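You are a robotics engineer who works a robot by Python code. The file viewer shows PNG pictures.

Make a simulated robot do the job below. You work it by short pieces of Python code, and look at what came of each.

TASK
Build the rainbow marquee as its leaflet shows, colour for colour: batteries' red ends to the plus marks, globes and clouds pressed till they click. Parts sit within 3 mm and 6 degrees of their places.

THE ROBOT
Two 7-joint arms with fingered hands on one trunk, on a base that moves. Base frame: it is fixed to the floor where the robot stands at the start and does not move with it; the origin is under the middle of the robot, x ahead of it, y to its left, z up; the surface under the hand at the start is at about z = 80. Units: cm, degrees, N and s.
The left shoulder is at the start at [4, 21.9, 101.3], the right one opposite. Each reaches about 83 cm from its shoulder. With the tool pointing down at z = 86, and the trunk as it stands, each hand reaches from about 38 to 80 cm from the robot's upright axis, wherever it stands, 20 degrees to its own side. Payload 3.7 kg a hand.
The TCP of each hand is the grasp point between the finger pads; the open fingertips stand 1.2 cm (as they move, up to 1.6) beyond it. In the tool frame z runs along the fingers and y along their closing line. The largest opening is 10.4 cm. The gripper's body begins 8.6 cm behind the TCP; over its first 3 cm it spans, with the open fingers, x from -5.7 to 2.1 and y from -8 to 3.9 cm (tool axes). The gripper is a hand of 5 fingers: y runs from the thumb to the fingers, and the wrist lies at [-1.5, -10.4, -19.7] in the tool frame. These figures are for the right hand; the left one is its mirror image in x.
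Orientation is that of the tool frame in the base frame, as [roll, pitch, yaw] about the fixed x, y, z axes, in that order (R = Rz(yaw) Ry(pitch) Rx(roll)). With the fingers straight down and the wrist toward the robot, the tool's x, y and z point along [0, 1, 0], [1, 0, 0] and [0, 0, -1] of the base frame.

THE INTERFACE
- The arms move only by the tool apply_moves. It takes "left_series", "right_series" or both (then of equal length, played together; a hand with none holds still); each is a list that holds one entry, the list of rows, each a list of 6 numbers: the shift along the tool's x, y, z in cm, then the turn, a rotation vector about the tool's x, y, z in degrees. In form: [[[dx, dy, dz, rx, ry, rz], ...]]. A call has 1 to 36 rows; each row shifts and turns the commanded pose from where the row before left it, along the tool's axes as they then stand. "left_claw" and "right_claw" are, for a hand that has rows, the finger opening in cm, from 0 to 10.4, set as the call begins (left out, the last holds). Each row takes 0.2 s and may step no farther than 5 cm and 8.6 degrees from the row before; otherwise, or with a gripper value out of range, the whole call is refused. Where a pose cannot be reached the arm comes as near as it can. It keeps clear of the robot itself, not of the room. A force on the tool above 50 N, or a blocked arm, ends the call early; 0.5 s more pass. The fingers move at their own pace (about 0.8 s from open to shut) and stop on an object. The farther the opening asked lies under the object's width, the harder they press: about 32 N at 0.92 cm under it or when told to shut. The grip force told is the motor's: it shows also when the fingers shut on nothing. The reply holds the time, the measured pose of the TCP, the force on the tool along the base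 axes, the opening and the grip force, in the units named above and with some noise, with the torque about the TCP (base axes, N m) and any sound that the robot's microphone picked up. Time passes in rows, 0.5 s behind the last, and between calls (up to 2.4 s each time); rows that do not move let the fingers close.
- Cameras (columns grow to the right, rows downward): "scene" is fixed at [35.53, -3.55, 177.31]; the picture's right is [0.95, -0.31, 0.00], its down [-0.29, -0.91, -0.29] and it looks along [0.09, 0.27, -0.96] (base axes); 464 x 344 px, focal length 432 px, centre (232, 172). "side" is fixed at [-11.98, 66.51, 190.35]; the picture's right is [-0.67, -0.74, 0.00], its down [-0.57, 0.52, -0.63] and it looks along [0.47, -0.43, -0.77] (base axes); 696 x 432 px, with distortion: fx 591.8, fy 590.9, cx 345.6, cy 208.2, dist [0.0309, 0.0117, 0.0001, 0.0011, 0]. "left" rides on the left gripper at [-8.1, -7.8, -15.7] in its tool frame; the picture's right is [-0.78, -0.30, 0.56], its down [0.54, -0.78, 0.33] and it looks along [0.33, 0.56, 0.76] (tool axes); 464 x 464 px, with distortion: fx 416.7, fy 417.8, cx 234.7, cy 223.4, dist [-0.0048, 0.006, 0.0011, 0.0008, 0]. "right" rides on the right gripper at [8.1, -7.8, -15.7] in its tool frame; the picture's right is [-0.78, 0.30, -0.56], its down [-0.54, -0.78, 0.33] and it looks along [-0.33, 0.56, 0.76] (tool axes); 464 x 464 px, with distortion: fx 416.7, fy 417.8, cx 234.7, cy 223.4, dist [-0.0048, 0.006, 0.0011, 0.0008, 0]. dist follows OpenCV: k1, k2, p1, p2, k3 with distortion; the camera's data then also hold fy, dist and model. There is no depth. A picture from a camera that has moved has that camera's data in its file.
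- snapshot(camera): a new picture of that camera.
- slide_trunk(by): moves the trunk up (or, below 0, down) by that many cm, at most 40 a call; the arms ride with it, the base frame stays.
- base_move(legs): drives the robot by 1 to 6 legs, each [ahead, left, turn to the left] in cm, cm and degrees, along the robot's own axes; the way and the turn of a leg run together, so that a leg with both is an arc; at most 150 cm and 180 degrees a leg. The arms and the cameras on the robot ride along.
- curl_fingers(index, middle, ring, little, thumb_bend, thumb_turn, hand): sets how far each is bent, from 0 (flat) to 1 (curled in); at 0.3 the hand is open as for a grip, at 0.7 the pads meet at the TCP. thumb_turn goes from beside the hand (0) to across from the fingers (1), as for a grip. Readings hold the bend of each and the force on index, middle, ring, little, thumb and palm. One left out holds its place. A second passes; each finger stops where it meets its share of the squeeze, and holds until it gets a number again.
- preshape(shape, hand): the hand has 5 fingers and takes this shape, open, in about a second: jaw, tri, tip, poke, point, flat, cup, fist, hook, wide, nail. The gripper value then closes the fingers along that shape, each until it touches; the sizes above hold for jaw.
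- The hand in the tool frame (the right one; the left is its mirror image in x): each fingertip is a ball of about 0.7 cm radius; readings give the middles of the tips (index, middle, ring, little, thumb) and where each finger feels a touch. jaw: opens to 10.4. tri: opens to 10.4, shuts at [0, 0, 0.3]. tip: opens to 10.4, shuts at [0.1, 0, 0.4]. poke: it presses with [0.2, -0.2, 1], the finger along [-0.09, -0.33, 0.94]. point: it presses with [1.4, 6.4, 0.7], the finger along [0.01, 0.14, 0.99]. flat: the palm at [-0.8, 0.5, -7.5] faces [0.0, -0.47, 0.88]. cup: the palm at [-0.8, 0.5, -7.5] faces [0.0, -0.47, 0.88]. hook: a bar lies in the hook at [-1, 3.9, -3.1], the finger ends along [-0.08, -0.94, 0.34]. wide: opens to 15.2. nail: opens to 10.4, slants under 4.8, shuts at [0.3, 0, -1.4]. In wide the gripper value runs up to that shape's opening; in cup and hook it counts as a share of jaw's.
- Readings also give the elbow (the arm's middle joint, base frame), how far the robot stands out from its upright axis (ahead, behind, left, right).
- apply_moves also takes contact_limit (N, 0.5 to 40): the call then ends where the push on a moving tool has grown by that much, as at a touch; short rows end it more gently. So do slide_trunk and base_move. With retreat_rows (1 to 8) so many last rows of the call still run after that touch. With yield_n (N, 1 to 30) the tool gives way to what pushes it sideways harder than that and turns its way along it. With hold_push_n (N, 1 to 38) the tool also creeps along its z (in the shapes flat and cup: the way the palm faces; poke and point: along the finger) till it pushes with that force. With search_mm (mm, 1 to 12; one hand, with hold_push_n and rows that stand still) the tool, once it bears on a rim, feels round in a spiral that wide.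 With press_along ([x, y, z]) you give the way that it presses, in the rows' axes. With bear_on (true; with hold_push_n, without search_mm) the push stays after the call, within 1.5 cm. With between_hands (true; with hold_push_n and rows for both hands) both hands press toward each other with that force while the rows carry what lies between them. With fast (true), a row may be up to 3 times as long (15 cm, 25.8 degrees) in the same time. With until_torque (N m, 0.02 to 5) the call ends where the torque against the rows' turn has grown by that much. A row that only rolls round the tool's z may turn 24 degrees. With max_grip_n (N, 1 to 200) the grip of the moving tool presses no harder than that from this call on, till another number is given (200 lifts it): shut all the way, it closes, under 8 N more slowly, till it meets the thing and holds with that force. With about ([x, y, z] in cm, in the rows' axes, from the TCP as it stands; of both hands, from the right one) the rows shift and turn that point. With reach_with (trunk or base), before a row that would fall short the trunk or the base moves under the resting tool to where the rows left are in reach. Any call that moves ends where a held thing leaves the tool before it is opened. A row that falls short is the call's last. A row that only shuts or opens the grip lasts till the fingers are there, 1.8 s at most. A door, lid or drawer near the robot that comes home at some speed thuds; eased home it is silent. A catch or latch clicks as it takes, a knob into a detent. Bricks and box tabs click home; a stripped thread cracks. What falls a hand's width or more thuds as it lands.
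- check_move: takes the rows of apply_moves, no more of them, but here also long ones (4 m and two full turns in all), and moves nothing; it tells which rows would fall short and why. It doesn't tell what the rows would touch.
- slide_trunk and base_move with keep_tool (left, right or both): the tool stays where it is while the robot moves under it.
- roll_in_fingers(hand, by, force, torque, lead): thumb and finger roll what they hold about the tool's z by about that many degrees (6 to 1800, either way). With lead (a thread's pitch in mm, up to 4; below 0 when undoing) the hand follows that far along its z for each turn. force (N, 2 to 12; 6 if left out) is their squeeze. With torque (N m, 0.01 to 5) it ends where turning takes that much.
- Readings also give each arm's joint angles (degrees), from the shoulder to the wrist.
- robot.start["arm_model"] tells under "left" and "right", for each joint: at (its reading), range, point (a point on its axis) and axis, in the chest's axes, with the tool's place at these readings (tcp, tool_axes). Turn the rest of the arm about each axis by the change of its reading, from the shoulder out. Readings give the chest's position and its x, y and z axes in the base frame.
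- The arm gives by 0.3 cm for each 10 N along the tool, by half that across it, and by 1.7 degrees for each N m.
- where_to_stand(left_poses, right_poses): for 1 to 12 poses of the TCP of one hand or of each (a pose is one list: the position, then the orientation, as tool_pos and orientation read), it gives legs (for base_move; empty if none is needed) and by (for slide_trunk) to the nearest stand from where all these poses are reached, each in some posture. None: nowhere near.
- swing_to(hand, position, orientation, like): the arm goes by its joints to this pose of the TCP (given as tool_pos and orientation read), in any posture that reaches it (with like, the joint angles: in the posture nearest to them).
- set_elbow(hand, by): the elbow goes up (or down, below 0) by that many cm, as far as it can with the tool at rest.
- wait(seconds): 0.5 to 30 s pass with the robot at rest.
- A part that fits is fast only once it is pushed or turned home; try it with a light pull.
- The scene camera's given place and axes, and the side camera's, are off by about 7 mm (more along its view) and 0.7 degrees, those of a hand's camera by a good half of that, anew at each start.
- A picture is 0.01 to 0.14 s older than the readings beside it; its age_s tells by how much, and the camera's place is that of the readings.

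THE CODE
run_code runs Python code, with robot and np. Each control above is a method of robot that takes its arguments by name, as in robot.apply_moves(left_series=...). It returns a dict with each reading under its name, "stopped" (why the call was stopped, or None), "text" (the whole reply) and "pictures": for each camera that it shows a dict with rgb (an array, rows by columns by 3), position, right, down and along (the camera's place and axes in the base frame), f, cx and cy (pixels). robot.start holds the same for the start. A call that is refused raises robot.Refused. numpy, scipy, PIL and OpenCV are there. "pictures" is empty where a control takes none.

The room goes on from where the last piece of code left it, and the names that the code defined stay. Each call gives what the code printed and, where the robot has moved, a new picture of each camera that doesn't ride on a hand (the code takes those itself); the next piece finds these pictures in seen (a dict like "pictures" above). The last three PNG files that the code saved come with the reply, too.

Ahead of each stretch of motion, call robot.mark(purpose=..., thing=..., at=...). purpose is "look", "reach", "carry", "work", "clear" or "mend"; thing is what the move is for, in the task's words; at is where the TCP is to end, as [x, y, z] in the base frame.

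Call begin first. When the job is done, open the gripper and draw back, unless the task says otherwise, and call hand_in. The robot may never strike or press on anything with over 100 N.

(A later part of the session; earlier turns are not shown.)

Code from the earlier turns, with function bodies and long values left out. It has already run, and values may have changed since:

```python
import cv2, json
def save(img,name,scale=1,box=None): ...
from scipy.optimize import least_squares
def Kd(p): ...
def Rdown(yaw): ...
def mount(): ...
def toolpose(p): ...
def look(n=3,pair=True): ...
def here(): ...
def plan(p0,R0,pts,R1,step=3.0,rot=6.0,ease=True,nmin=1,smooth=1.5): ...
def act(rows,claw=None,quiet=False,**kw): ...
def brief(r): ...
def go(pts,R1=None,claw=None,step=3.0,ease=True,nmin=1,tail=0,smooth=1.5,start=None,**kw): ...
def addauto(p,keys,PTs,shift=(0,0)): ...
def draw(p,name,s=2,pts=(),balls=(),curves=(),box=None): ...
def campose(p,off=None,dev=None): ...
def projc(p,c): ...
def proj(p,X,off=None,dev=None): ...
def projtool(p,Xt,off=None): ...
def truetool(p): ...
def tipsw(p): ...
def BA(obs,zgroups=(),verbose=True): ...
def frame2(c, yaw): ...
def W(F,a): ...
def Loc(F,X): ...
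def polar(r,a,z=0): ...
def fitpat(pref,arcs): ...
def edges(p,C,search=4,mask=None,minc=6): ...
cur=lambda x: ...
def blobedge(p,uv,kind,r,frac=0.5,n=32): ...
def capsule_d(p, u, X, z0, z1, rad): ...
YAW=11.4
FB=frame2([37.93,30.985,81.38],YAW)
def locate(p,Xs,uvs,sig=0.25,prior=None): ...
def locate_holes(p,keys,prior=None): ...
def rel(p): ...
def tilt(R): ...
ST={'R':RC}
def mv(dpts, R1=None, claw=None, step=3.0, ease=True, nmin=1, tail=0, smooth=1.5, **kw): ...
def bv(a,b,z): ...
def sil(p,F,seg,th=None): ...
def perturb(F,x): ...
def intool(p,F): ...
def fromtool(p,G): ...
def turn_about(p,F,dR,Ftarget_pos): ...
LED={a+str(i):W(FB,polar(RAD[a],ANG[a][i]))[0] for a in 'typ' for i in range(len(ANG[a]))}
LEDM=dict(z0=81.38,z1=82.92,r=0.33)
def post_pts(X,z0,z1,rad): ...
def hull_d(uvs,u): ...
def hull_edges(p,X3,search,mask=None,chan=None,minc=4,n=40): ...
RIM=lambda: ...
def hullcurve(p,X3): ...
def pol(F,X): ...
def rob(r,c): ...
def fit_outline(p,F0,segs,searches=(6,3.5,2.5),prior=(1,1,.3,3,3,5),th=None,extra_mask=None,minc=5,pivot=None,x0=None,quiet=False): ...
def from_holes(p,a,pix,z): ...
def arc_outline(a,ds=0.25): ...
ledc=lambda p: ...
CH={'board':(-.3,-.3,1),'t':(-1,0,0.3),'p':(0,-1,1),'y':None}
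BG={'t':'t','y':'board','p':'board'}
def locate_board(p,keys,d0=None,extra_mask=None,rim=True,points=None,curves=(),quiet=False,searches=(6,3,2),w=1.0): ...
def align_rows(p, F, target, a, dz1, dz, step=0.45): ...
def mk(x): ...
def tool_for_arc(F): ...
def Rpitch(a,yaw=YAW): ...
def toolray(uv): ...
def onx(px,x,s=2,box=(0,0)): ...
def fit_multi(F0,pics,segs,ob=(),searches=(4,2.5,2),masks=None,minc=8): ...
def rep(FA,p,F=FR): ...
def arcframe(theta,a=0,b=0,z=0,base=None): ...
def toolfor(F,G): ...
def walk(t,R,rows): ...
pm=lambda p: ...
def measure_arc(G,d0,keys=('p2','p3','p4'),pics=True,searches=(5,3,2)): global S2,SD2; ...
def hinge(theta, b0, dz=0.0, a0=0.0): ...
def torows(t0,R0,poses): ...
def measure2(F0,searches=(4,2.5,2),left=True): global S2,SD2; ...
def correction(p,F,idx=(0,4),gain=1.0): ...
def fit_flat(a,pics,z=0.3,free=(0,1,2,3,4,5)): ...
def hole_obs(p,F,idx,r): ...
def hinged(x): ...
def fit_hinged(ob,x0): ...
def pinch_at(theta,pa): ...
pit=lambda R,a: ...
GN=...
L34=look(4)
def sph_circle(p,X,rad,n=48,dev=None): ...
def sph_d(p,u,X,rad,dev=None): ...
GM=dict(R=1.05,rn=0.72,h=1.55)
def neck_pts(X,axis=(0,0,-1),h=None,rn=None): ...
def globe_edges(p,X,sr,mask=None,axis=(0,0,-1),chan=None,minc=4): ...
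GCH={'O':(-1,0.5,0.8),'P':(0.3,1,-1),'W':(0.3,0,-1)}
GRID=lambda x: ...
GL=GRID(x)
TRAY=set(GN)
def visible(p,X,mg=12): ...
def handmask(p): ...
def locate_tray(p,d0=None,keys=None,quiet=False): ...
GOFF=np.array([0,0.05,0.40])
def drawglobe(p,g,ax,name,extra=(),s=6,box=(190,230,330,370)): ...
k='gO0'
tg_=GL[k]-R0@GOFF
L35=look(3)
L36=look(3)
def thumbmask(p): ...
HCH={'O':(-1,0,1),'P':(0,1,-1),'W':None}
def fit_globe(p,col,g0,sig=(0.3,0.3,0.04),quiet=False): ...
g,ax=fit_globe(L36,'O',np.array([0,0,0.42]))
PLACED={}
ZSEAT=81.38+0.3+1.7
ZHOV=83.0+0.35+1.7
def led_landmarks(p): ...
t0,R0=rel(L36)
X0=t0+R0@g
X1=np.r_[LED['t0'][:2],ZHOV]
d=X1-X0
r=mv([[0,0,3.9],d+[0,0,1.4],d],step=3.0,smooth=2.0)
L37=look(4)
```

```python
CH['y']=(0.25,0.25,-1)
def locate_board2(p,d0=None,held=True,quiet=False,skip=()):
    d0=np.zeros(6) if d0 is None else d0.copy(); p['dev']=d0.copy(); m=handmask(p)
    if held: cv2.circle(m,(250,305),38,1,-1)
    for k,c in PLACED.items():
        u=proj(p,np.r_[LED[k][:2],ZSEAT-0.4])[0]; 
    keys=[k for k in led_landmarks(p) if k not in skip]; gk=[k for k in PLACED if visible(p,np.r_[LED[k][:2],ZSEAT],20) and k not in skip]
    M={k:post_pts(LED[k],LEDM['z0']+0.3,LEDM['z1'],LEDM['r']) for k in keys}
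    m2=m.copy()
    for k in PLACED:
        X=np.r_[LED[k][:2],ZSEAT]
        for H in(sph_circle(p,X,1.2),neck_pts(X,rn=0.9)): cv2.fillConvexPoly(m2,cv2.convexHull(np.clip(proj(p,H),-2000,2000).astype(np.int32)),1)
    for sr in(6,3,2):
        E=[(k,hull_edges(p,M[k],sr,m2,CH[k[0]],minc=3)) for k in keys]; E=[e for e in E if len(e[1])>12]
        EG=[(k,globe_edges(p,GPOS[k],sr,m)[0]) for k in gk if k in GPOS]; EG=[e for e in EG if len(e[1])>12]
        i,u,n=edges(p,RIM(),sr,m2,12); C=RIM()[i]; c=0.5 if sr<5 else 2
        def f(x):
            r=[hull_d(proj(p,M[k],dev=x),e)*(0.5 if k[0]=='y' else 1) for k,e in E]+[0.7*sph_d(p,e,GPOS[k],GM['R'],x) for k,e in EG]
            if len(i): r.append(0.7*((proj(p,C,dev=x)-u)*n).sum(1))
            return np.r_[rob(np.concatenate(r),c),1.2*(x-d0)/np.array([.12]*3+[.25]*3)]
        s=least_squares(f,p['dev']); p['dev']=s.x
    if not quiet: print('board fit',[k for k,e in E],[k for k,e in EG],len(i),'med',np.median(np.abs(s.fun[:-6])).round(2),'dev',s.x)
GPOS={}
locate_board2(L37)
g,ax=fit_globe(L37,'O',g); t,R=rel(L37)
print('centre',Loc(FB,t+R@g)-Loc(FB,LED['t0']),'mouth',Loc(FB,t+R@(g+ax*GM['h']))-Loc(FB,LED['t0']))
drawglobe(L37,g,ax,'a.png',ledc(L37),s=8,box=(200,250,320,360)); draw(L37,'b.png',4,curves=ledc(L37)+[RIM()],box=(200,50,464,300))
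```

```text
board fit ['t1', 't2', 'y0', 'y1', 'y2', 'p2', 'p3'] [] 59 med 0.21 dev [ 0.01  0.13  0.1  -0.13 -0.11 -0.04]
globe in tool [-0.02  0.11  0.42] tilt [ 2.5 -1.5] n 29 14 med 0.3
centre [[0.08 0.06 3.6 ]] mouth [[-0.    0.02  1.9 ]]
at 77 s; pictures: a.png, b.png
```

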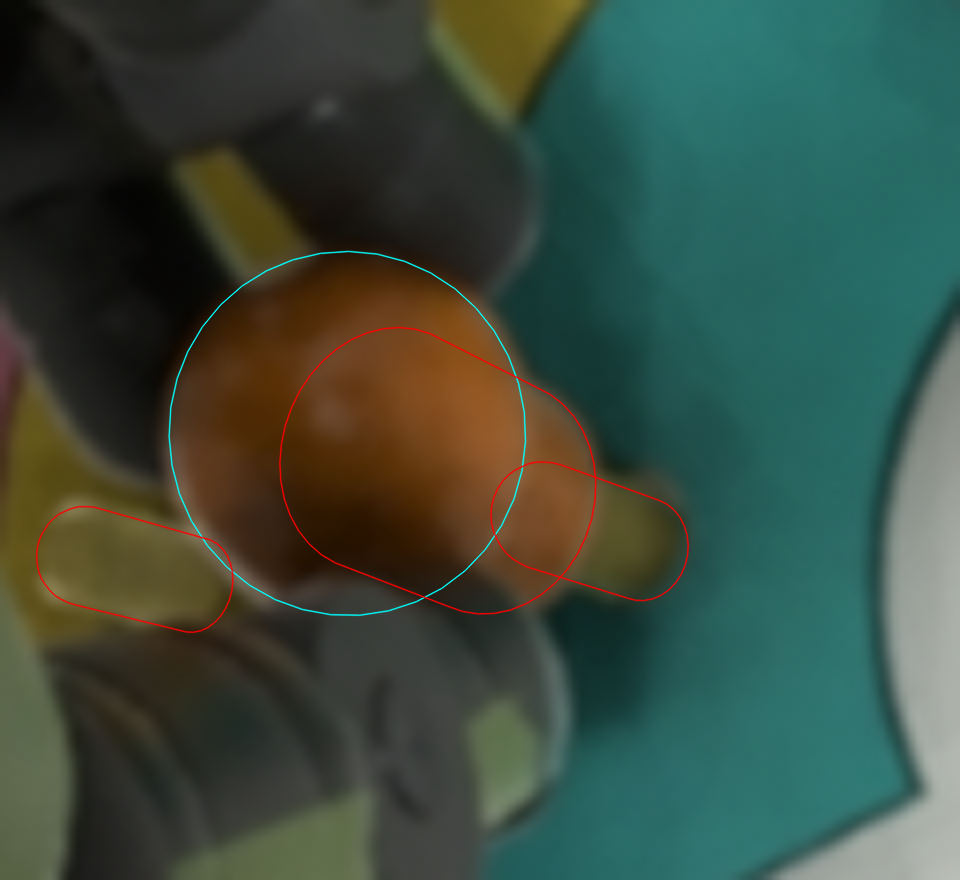

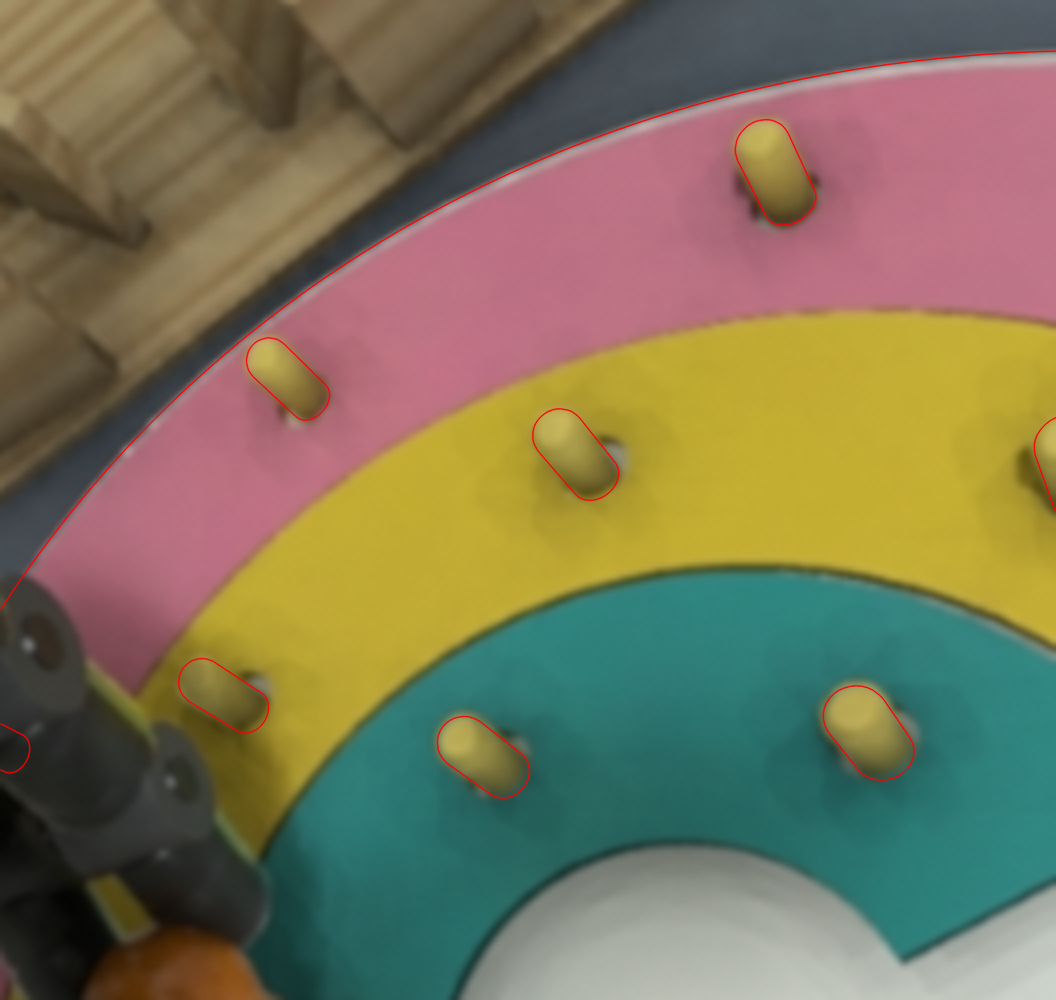

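```python
robot.mark(purpose='work',thing='orange globe',at=list(rel(L37)[0]+[0,0,-1.7]))
r=mv(bv(-0.04,-0.04,-1.9),step=0.3,ease=False,contact_limit=8); print(r['text'][-400:])
L38=look(3); locate_board2(L38,L37['dev']); g2,ax2=fit_globe(L38,'O',g,sig=(.3,.3,.1)); t,R=rel(L38)
print('centre',Loc(FB,t+R@g2)-Loc(FB,LED['t0']),'mouth',Loc(FB,t+R@(g2+ax2*GM['h']))-Loc(FB,LED['t0']))
drawglobe(L38,g2,ax2,'a.png',ledc(L38),s=8,box=(200,250,320,360))
```

```text
t 78.7 stop None pos [39.41, 35.26, 83.85] [179.8, -0.3, 101.4] F [-0.1, -0.3, 2.0] T [0.02, -0.02, -0.03] w 0.81 g 13.7 [10.1, 4.7, 0.0, 0.0, 14.2, 0.0] {'left_touch': [[-0.73, 0.73, 0.42], [0.54, 0.64, 0.28], None, None, [-0.08, -1.07, 0.32]], "left joints allow a turn about the tool's z of": [30.0, -110.0]}
joint angles: [108.4, 18.4, -63.0, 77.6, -112.4, 105.5, -128.1]
right_elbow: [32.67, -30.41, 130.23]
left joints allow a turn about the tool's z of: [30.0, -110.0]
trunk travel left (down, up): [-43.2, 4.0]
robot x, y, heading: [-0.19, -0.16, -0.1]
stands out: [62.0, 32.1, 60.0, 37.8]
chest position: [0.13, 0.16, 119.28]
chest axes: [[1.0, 0.0, -0.0018], [0.0, 1.0, -0.0013], [0.0018, 0.0013, 1.0]]
board fit ['t1', 't2', 'y0', 'y1', 'y2', 'p2', 'p3'] [] 56 med 0.21 dev [-0.    0.15 -0.15 -0.14  0.05 -0.04]
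globe in tool [-0.03  0.05  0.41] tilt [ 2.  -2.8] n 33 15 med 0.27
centre [[0.02 0.06 2.07]] mouth [[-0.04 -0.02  0.37]]
at 79 s; pictures: scene, side, a.png
```

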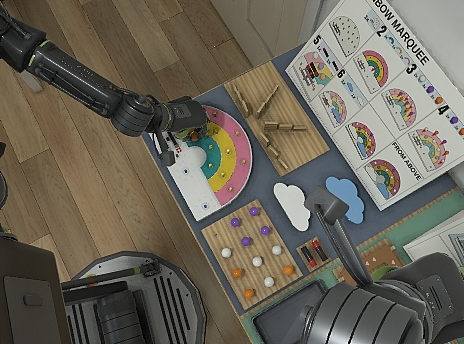

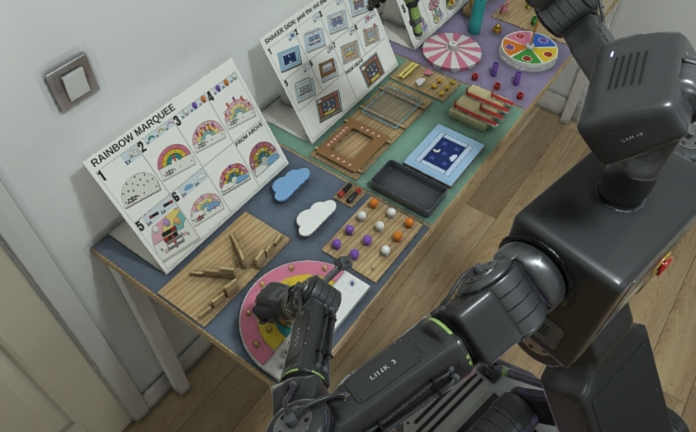

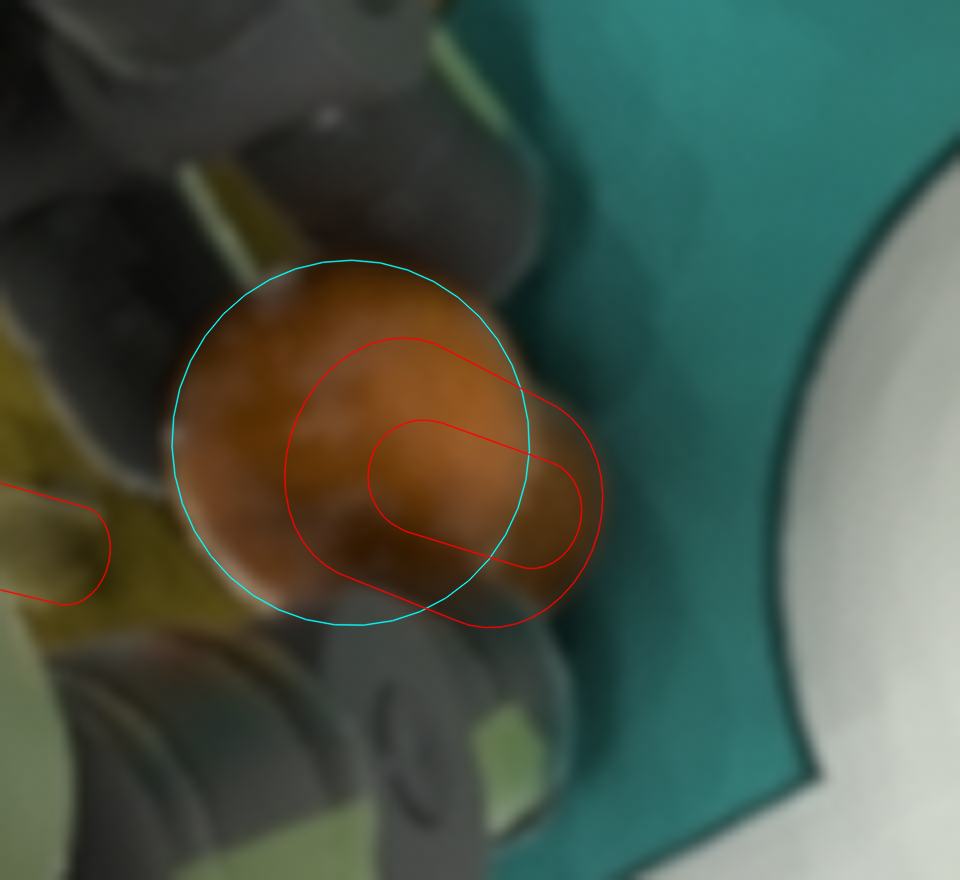

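```python
r=mv([0,0,-0.7],step=0.12,ease=False,contact_limit=12); print([l for l in r['text'].split('\n') if not l.startswith(('left_','right_','chest','stands','robot x','trunk'))])
L39=look(3); locate_board2(L39,L38['dev']); g2,ax2=fit_globe(L39,'O',g,sig=(.3,.3,.15)); t,R=rel(L39)
print('centre',Loc(FB,t+R@g2)-Loc(FB,LED['t0']),'mouth',Loc(FB,t+R@(g2+ax2*GM['h']))-Loc(FB,LED['t0']))
drawglobe(L39,g2,ax2,'a.png',ledc(L39),s=8,box=(200,250,320,360))
```

```text
t 80.7 stop stopped in row 6 (left hand): the force on the tool changed by as much as was asked; the commanded pose now lies on the row's line, as far along as the tool got pos [39.54, 35.27, 83.68] [179.6, 0.1, 101.5] F [-2.9, 0.4, 3.4] T [-0.01, 0.02, 0.0] w 0.88 g 14.0 [11.9, 5.8, 0.1, 0.0, 15.3, 0.0] {'left_touch': [[-0.58, 0.76, 0.34], [0.48, 0.61, 0.32], None, None, [-0.01, -1.23, 0.26]], "left joints allow a turn about the tool's z of": [30.0, -110.0], 'heard': 'snap', 'stopped in row 6 (left hand)': "the force on the tool changed by as much as was asked; the commanded pose now lies on the row's line, as far along as the tool got"}
['time_s: 80.7', "left joints allow a turn about the tool's z of: [30.0, -110.0]", 'heard: snap', "stopped in row 6 (left hand): the force on the tool changed by as much as was asked; the commanded pose now lies on the row's line, as far along as the tool got"]
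board fit ['t1', 't2', 'y1', 'y2', 'p2', 'p3'] [] 57 med 0.19 dev [ 0.1   0.14 -0.03 -0.18 -0.12 -0.13]
globe in tool [0.07 0.   0.42] tilt [ 0.2 -2.7] n 32 15 med 0.22
centre [[-0.02  0.09  1.86]] mouth [[-0.02  0.02  0.15]]
at 81 s; pictures: scene, side, a.png
```

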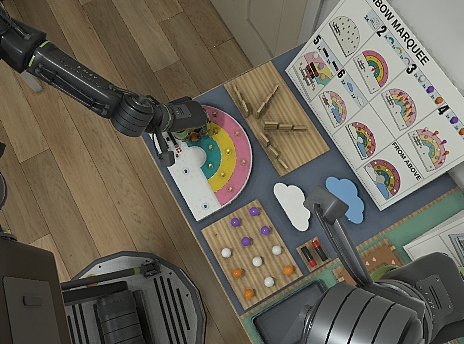

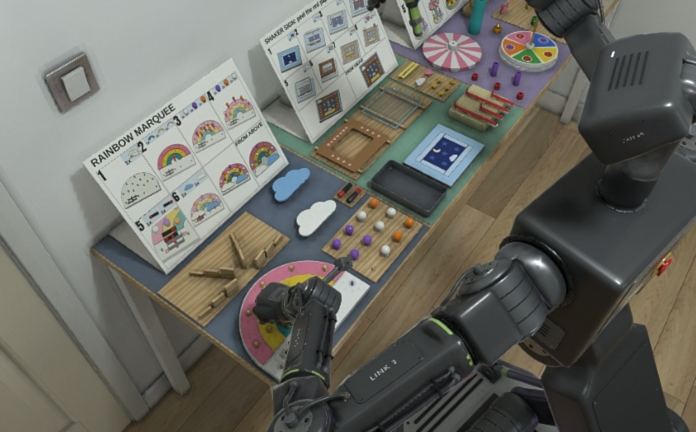

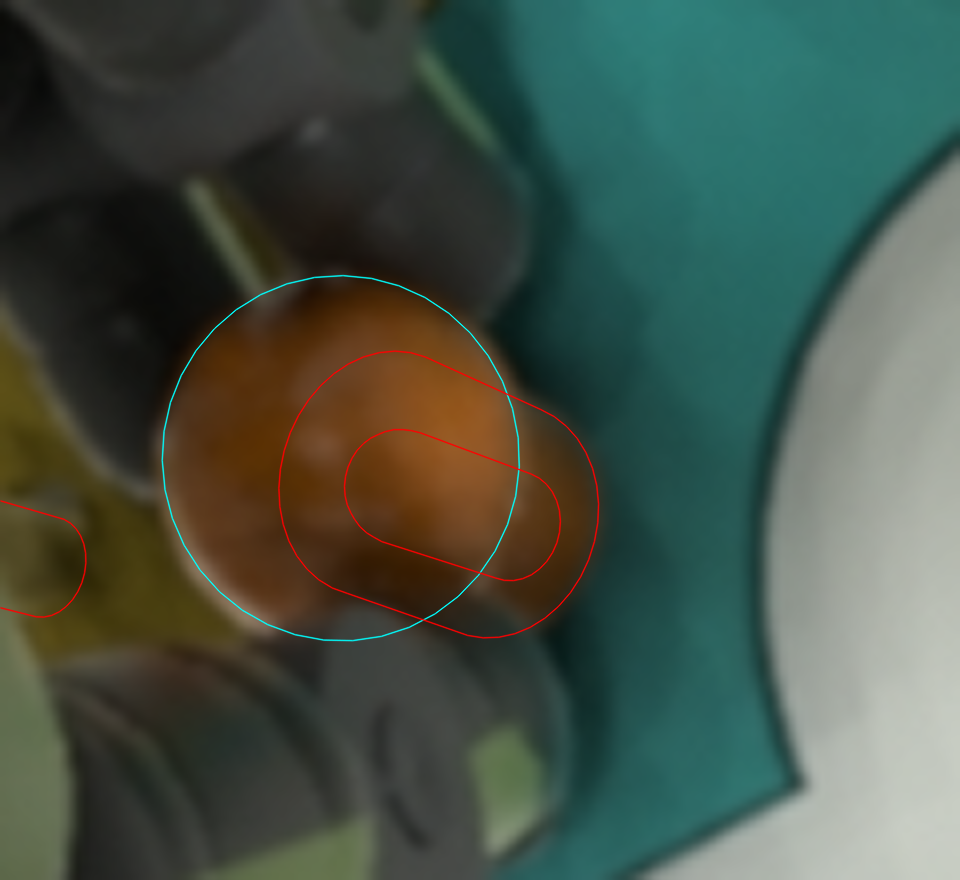

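```python
r=mv(bv(0,-0.05,0.35),step=0.18,ease=False,tail=2)
L40=look(2); locate_board2(L40,L39['dev']); g2,ax2=fit_globe(L40,'O',np.array([0,0.05,0.32]),sig=(.3,.3,.1)); t,R=rel(L40)
print('centre',Loc(FB,t+R@g2)-Loc(FB,LED['t0']),Loc(FB,t))
```

```text
t 81.6 stop None pos [39.52, 35.26, 83.85] [-179.8, -0.2, 101.2] F [-0.3, -0.8, -4.1] T [-0.02, -0.06, 0.0] w 0.88 g 14.5 [12.0, 5.3, 0.0, 0.1, 13.1, 0.0] {'left_mean force': [0.37, -0.46, -3.97], 'left_touch': [[-0.57, 0.75, 0.37], [0.58, 0.56, 0.28], None, None, [0.01, -1.08, 0.28]], "left joints allow a turn about the tool's z of": [30.0, -110.0]}
board fit ['t1', 't2', 'y1', 'y2', 'p2', 'p3'] [] 57 med 0.2 dev [ 0.01  0.06  0.   -0.35 -0.2   0.01]
globe in tool [-0.01 -0.06  0.34] tilt [ 0.1 -0.5] n 29 16 med 0.27
centre [[ 0.01 -0.01  2.01]] [[-3.99  2.36  2.35]]
at 82 s; pictures: scene, side
```

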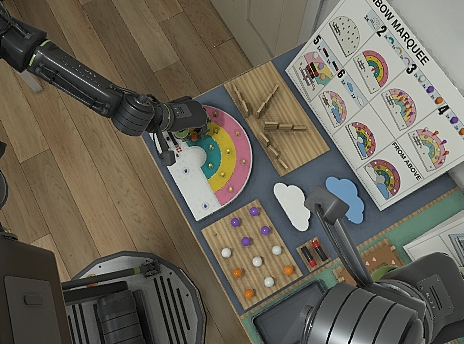

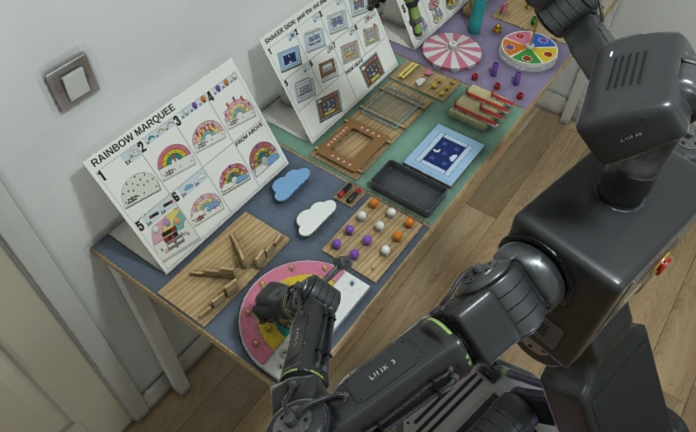

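```python
COL={'O':'orange','P':'purple','W':'white'}
CUR={'p':L40}
PLACED['t0']='O'; GPOS['t0']=np.r_[LED['t0'][:2],ZSEAT]
def checked(rows):
    tx=robot.check_move(left_series=[rows])['text']
    if not tx.startswith('every row'): raise RuntimeError(tx[:400])
    return rows
def letgo(thing,claw=3.3):
    robot.mark(purpose='clear',thing=thing,at=list(rel(CUR['p'])[0])); act([[0.]*6],claw=claw,quiet=True)
def fetch(k,yaw=0,claw=3.3):
    t0,R0=rel(CUR['p']); R1=Rdown(YAW+yaw); tg_=GL[k]-R1@GOFF; zt=87.2
    robot.mark(purpose='reach',thing=COL[k[1]]+' globe',at=list(tg_))
    p1=np.r_[t0[:2],zt]; p2=np.r_[tg_[:2],zt-1.0]
    rows=plan(t0,ST['R'],[p1,p2,tg_],R1,step=3.2,smooth=1.7)
    r=act(checked(rows),claw=claw); ST['R']=R1
    p=look(3); locate_tray(p); CUR['p']=p; t,R=rel(p)
    g,ax=fit_globe(p,k[1],R.T@(GL[k]-t),sig=(.3,.3,.02)); CUR['g']=g
    return p,g
letgo('orange globe'); p,g=fetch('gP1')
draw(p,'a.png',2,balls=[(GL[k],GM['R']) for k in TRAY])
```

```text
t 86.5 stop None pos [46.94, 14.02, 82.37] [-179.8, -0.3, 101.3] F [0.0, -0.5, -0.7] T [-0.02, 0.02, 0.02] w 3.36 g 0.0 [0.0, 0.1, 0.0, 0.0, 0.0, 0.1] {"left joints allow a turn about the tool's z of": [230.0, -40.0]}
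tray fit ['gP3', 'gP0', 'gP1', 'gW2', 'gP2'] 0.39 [-0.07  0.14 -0.04  0.03  0.12 -0.07]
globe in tool [0.13 0.34 0.53] tilt [-1.2 -1.5] n 41 21 med 0.12
at 87 s; pictures: scene, side, a.png
```

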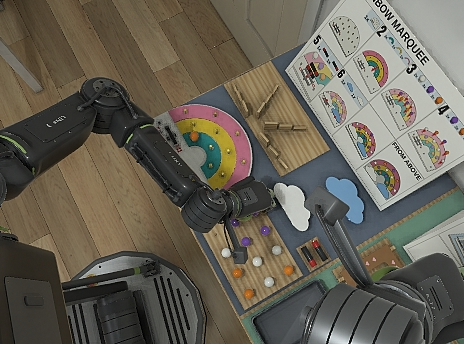

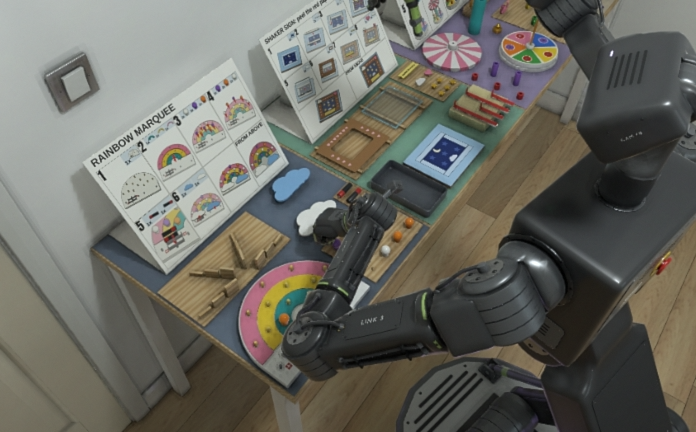

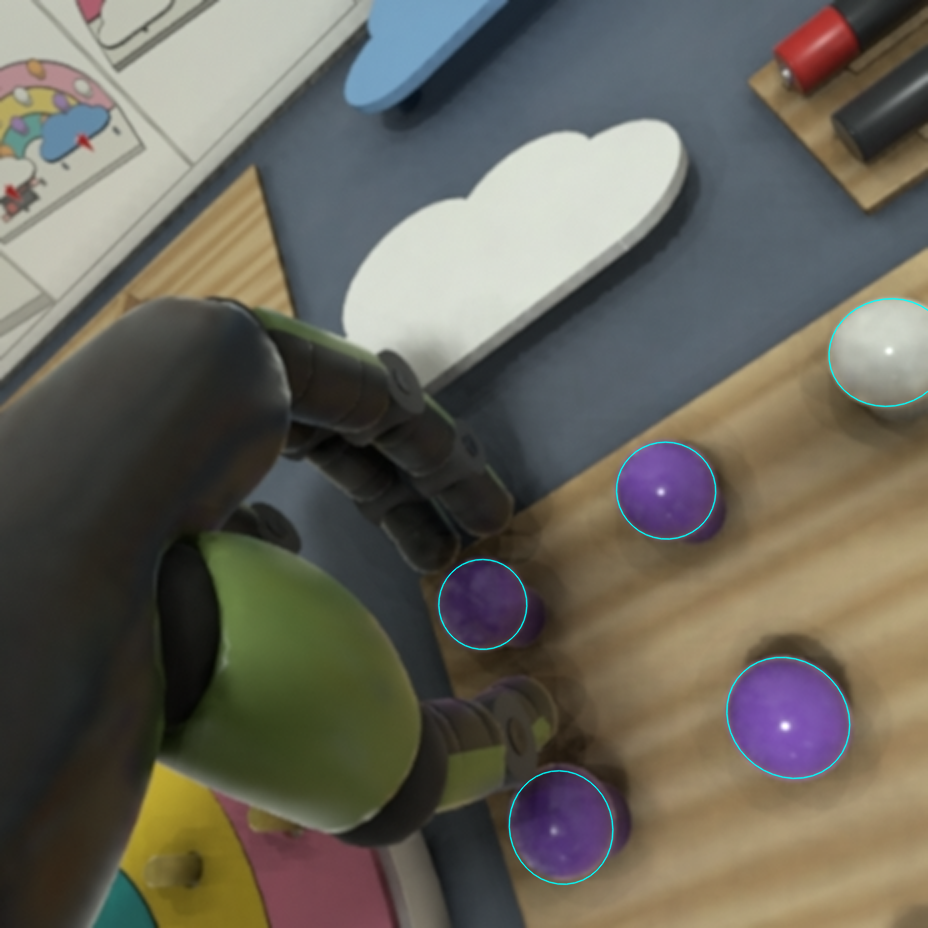

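```python
import inspect
print(CUR.keys(),CUR['g'],GOFF,TRAY,PLACED)
print({k:np.round(v,2).tolist() for k,v in LED.items()})
print({k:np.round(v,2).tolist() for k,v in GL.items()})
print(COL)
save(CUR['p']['rgb'],'cur.png',2)
```

```text
<lambda> (p)
<lambda> ()
dict_keys(['p', 'g']) [0.13 0.34 0.53] [0.   0.05 0.4 ] {'gO3', 'gP3', 'gW1', 'gW3', 'gW0', 'gP0', 'gP1', 'gO1', 'gO2', 'gW2', 'gP2'} {'t0': 'O'}
{'t0': [39.4, 35.34, 81.38], 't1': [42.44, 31.89, 81.38], 't2': [40.97, 27.53, 81.38], 'y0': [40.14, 38.88, 81.38], 'y1': [44.85, 35.38, 81.38], 'y2': [46.02, 29.62, 81.38], 'y3': [43.02, 24.56, 81.38], 'p0': [39.29, 42.71, 81.38], 'p1': [45.92, 39.67, 81.38], 'p2': [49.5, 33.32, 81.38], 'p3': [48.66, 26.07, 81.38], 'p4': [43.72, 20.7, 81.38]}
{'gO0': [37.3, 12.18, 81.87], 'gW0': [38.29, 7.28, 81.87], 'gO1': [39.28, 2.38, 81.87], 'gO2': [40.27, -2.52, 81.87], 'gP0': [42.2, 13.17, 81.87], 'gP2': [43.19, 8.27, 81.87], 'gW1': [44.18, 3.37, 81.87], 'gW3': [45.17, -1.53, 81.87], 'gP1': [47.1, 14.16, 81.87], 'gP3': [48.09, 9.26, 81.87], 'gW2': [49.08, 4.36, 81.87], 'gO3': [50.07, -0.54, 81.87]}
{'O': 'orange', 'P': 'purple', 'W': 'white'}
at 87 s; pictures: cur.png
```

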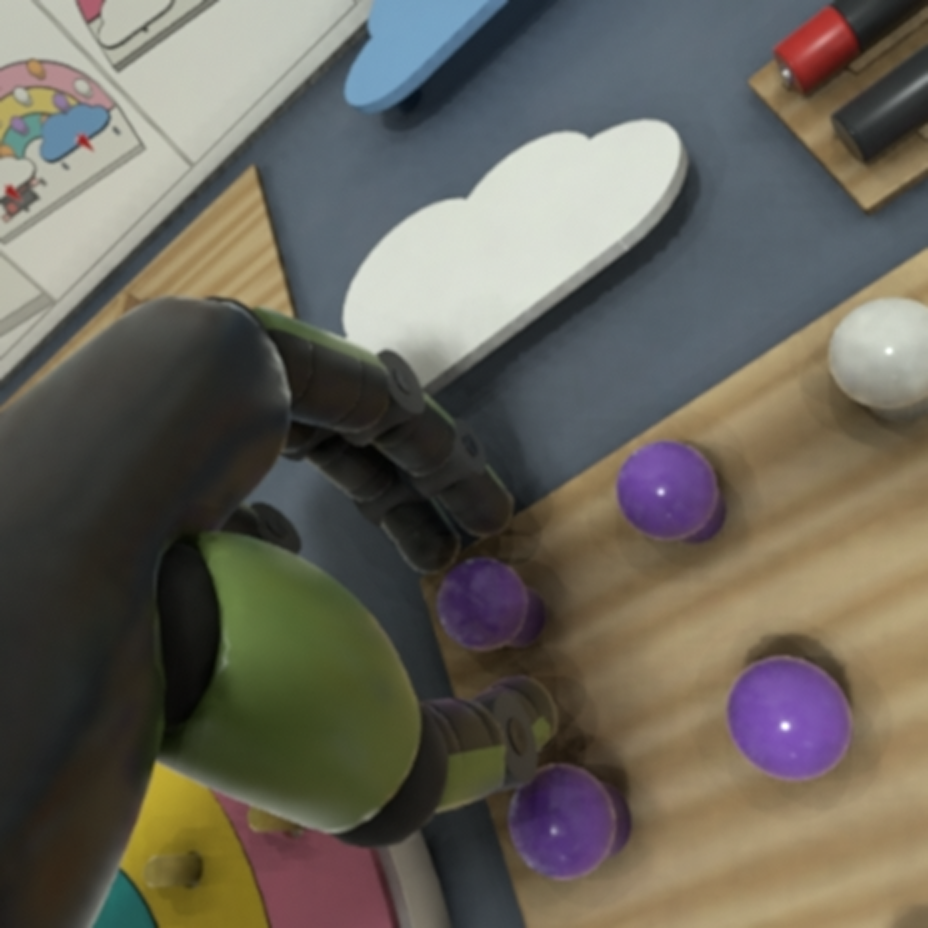

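```python
def grab(k,corr=True):
    p=CUR['p']; t,R=rel(p); d=R@(CUR['g']-GOFF)
    robot.mark(purpose='reach',thing=COL[k[1]]+' globe',at=list(t+d))
    if corr and np.linalg.norm(d)>0.12: mv(d,ease=False,step=1.5,quiet=True)
    r=act([[0.]*6]*4,claw=0,max_grip_n=14); TRAY.discard(k)
    p=look(3); locate_tray(p,CUR['p']['dev'],quiet=True); CUR['p']=p
    g,ax=fit_globe(p,k[1],np.array([0,0.07,0.34]),sig=(.3,.3,.05)); CUR['g']=g; CUR['ax']=ax
    print('globe world',rel(p)[0]+rel(p)[1]@g,'tips',np.round(p['tips'],2).tolist())
    return r
def carry(k,slot,yaw=0):
    t,R=rel(CUR['p']); R1=Rdown(YAW+yaw); tg_=np.r_[LED[slot][:2],ZHOV]-R1@CUR['g']; d=tg_-t
    robot.mark(purpose='carry',thing=COL[k[1]]+' globe',at=list(tg_-[0,0,ZHOV-ZSEAT]))
    rows=plan(np.zeros(3),ST['R'],[np.array([0,0,3.9]),d+[0,0,1.4],d],R1,step=3.0,smooth=2.0)
    r=act(checked(rows)); ST['R']=R1
    return measure(k,slot)
def measure(k,slot,d0=None):
    p=look(4); locate_board2(p,d0); CUR['p']=p
    g,ax=fit_globe(p,k[1],np.r_[CUR['g'][:2],0.32],sig=(.3,.3,.03)); CUR['g']=g; CUR['ax']=ax
    t,R=rel(p); X=t+R@g; mouth=X+R@ax*1.7
    print('centre',X,'mouth',mouth,'err centre',X[:2]-LED[slot][:2],'err mouth',mouth[:2]-LED[slot][:2])
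    CUR['X']=X; CUR['mouth']=mouth
    drawglobe(p,g,ax,'hov.png',extra=[hullcurve(p,post_pts(LED[slot],LEDM['z0']+0.3,LEDM['z1'],LEDM['r']))],s=5,box=(180,220,350,390))
    return p
grab('gP1')
```

```text
t 89.1 stop None pos [47.27, 14.14, 82.37] [-179.8, -0.2, 101.3] F [0.7, -0.7, 0.5] T [0.02, -0.01, 0.0] w 1.23 g 10.0 [3.8, 3.9, 0.0, 0.0, 8.7, 0.1] {'left_mean force': [-0.05, -0.03, -0.04], 'left_touch': [[-0.61, 0.95, 0.32], [0.53, 0.68, 0.41], None, None, [-0.09, -1.02, 0.27]], "left joints allow a turn about the tool's z of": [230.0, -100.0]}
globe in tool [-0.07  0.1   0.33] tilt [-0.4 -2.2] n 35 16 med 0.21
globe world [47.2  14.11 81.99] tips [[-0.87, 1.45, 0.42], [0.85, 0.98, 0.33], [2.53, -0.8, -6.34], [3.58, -0.84, -6.83], [0.03, -1.53, 0.21]]
at 89 s; pictures: scene, side
```

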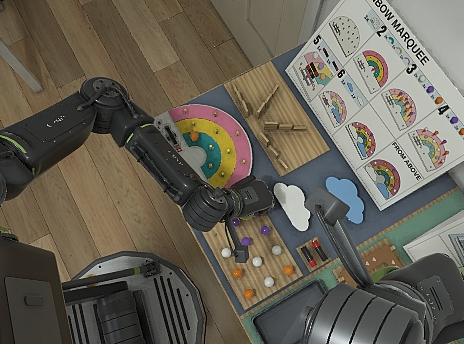

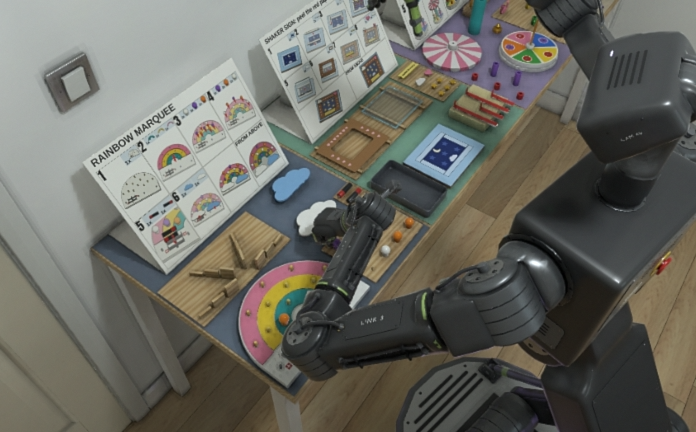

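```python
p=carry('gP1','t1')
```

```text
t 91.7 stop None pos [42.35, 31.91, 85.33] [-179.8, -0.2, 101.2] F [-0.8, -0.8, -0.4] T [0.0, 0.04, 0.0] w 1.24 g 9.9 [4.8, 4.8, 0.1, 0.0, 8.5, 0.0] {'left_touch': [[-0.64, 0.96, 0.28], [0.66, 0.67, 0.36], None, None, [-0.14, -1.13, 0.16]], "left joints allow a turn about the tool's z of": [220.0, -110.0]}
board fit ['t2', 'y2', 'y3', 'p2', 'p3'] [] 50 med 0.2 dev [-0.06  0.03 -0.12 -0.08 -0.03  0.33]
globe in tool [-0.07  0.1   0.32] tilt [-0.3 -2.1] n 34 16 med 0.17
centre [42.5  31.97 85.05] mouth [42.44 31.96 83.35] err centre [0.06 0.08] err mouth [-0.    0.06]
at 92 s; pictures: scene, side, hov.png
```

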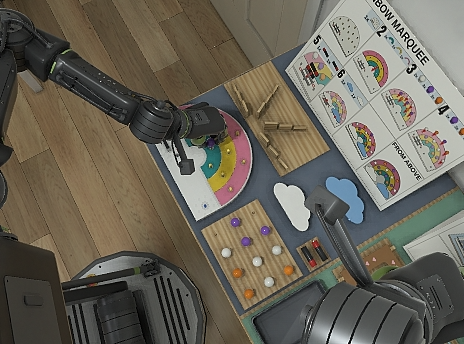

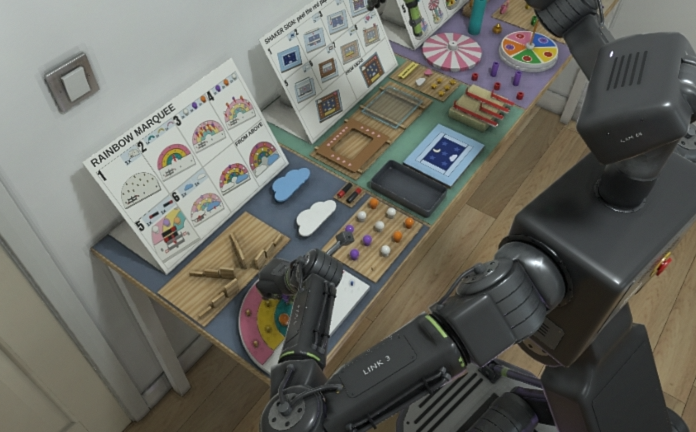

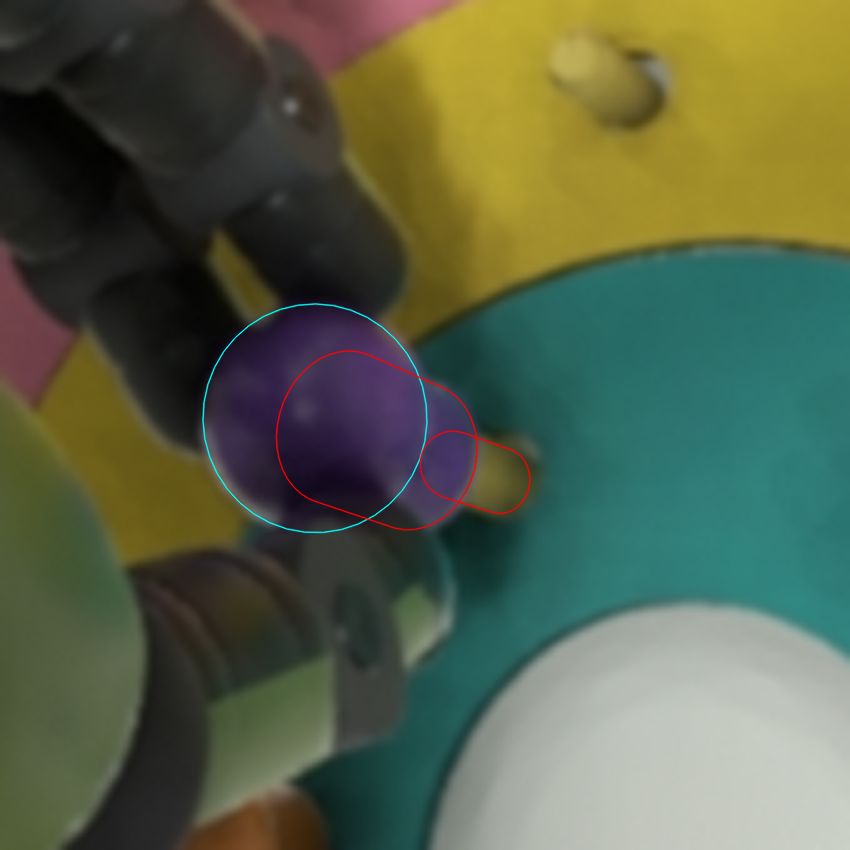

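```python
def press(k,slot,dz=2.5,lim=13):
    e=LED[slot][:2]-0.5*(CUR['mouth'][:2]+CUR['X'][:2]); t,R=rel(CUR['p'])
    dz=dz+(CUR['X'][2]-ZHOV)
    robot.mark(purpose='work',thing=COL[k[1]]+' globe',at=list(t+np.r_[e,ZSEAT-CUR['X'][2]]))
    h=max(0.1,CUR['mouth'][2]-83.0-0.1)
    rows=plan(np.zeros(3),ST['R'],[np.r_[e,-h]],ST['R'],step=0.5,ease=False)+plan(np.zeros(3),ST['R'],[np.r_[0,0,-(dz-h)]],ST['R'],step=0.45,ease=False)+[[0.]*6]
    r=act(rows,contact_limit=lim); print('heard',r.get('heard'))
    p=look(3); locate_board2(p,CUR['p']['dev']); CUR['p']=p
    g,ax=fit_globe(p,k[1],CUR['g'],sig=(.3,.3,.1)); t,R=rel(p); X=t+R@g
    print('centre',X,'err',X[:2]-LED[slot][:2]); CUR['Xs']=X
    drawglobe(p,g,ax,'seat.png',s=5,box=(180,220,350,390))
    return r
r=press('gP1','t1')
```

```text
t 94.0 stop stopped in row 7 (left hand): the force on the tool changed by as much as was asked; the commanded pose now lies on the row's line, as far along as the tool got pos [42.48, 31.94, 83.72] [179.8, 0.0, 101.3] F [-2.3, 0.1, 3.1] T [-0.02, 0.03, 0.0] w 1.18 g 14.2 [6.1, 6.5, 0.1, 0.1, 13.4, 0.0] {'left_touch': [[-0.6, 0.82, 0.32], [0.59, 0.64, 0.29], None, None, [-0.02, -1.08, 0.31]], "left joints allow a turn about the tool's z of": [220.0, -110.0], 'heard': 'snap', 'stopped in row 7 (left hand)': "the force on the tool changed by as much as was asked; the commanded pose now lies on the row's line, as far along as the tool got"}
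heard snap
board fit ['t2', 'y2', 'y3', 'p3'] [] 49 med 0.17 dev [-0.1   0.1  -0.   -0.2  -0.16  0.41]
globe in tool [-0.02  0.03  0.31] tilt [ 0.5 -0.9] n 35 16 med 0.17
centre [42.48 31.9  83.27] err [0.04 0.01]
at 94 s; pictures: scene, side, seat.png
```

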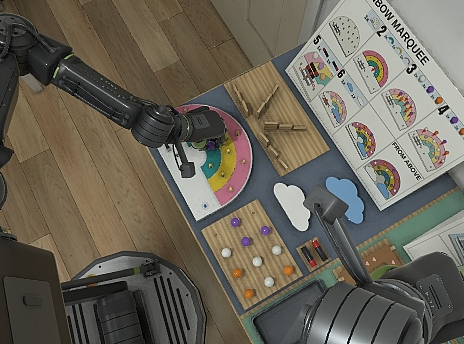

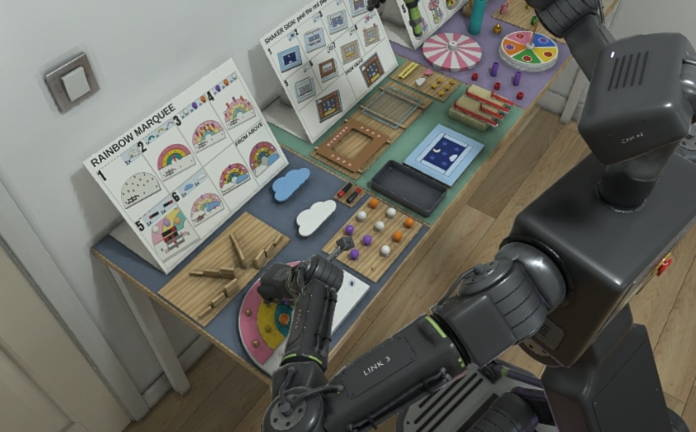

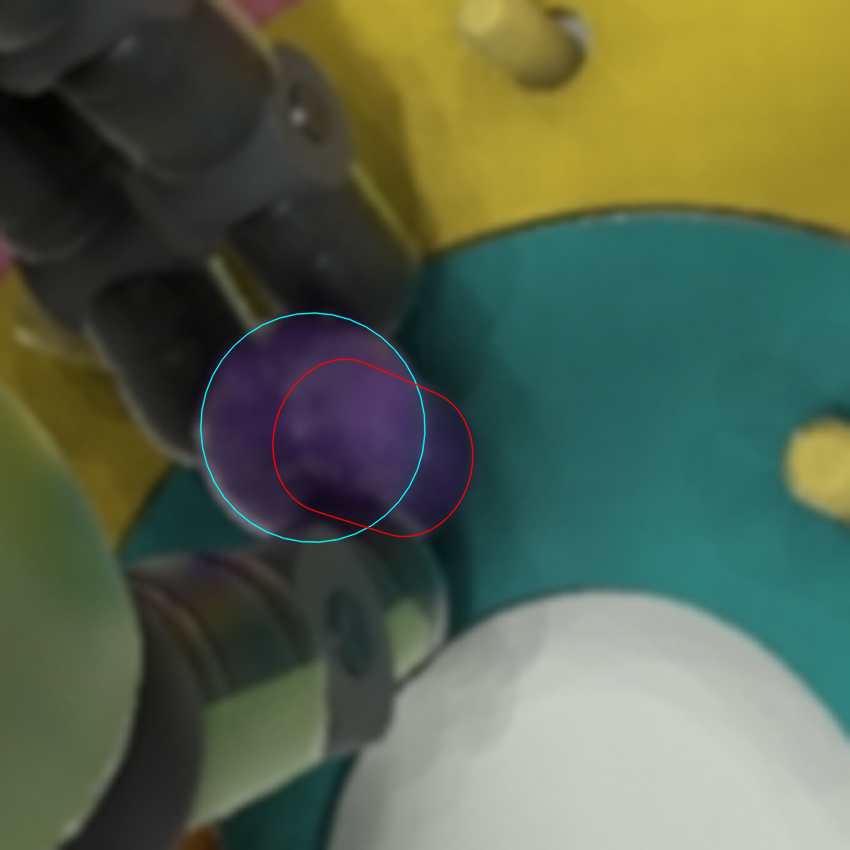

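```python
def done(k,slot):
    PLACED[slot]=k[1]; GPOS[slot]=np.r_[LED[slot][:2],ZSEAT]
HOVT=2.3
def fetch2(k,yaw=0,claw=3.0,thing=None):
    t0,R0=rel(CUR['p']); R1=Rdown(YAW+yaw); tg_=GL[k]-R1@GOFF; zt=87.0
    p1=np.r_[t0[:2],zt]; p2=np.r_[tg_[:2],zt-0.6]; p3=tg_+[0,0,HOVT]
    rows=plan(t0,ST['R'],[p1,p2,p3],R1,step=3.3,smooth=2.0); checked(rows)
    if thing: letgo(thing,claw)
    robot.mark(purpose='reach',thing=COL[k[1]]+' globe',at=list(tg_))
    r=act(rows,claw=claw); ST['R']=R1
    p=look(3); locate_tray(p); CUR['p']=p; t,R=rel(p)
    g,ax=fit_globe(p,k[1],R.T@(GL[k]-t),sig=(.3,.3,.01)); CUR['g']=g; print('world',t+R@g,'model',GL[k])
    X=t+R@g; draw(p,'tray.png',2,balls=[(X,GM['R'])]+[(GL[j],GM['R']) for j in TRAY if j!=k and visible(p,GL[j])])
    return p,g
done('gP1','t1')
p,g=fetch2('gO3',thing='purple globe')
```

```text
t 100.3 stop None pos [50.25, -0.6, 84.34] [179.8, -0.1, 101.2] F [0.0, -0.5, -0.7] T [-0.02, -0.02, -0.02] w 3.05 g 0.1 [0.1, 0.0, 0.0, 0.0, 0.0, 0.1] {"left joints allow a turn about the tool's z of": [160.0, -40.0]}
tray fit ['gO3', 'gW3'] 0.28 [-0.01  0.01  0.03  0.01 -0.05  0.04]
globe in tool [0.02 0.07 2.5 ] tilt [1.5 0.3] n 41 18 med 0.23
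world [50.07 -0.54 81.87] model [50.07 -0.54 81.87]
at 100 s; pictures: scene, side, tray.png
```

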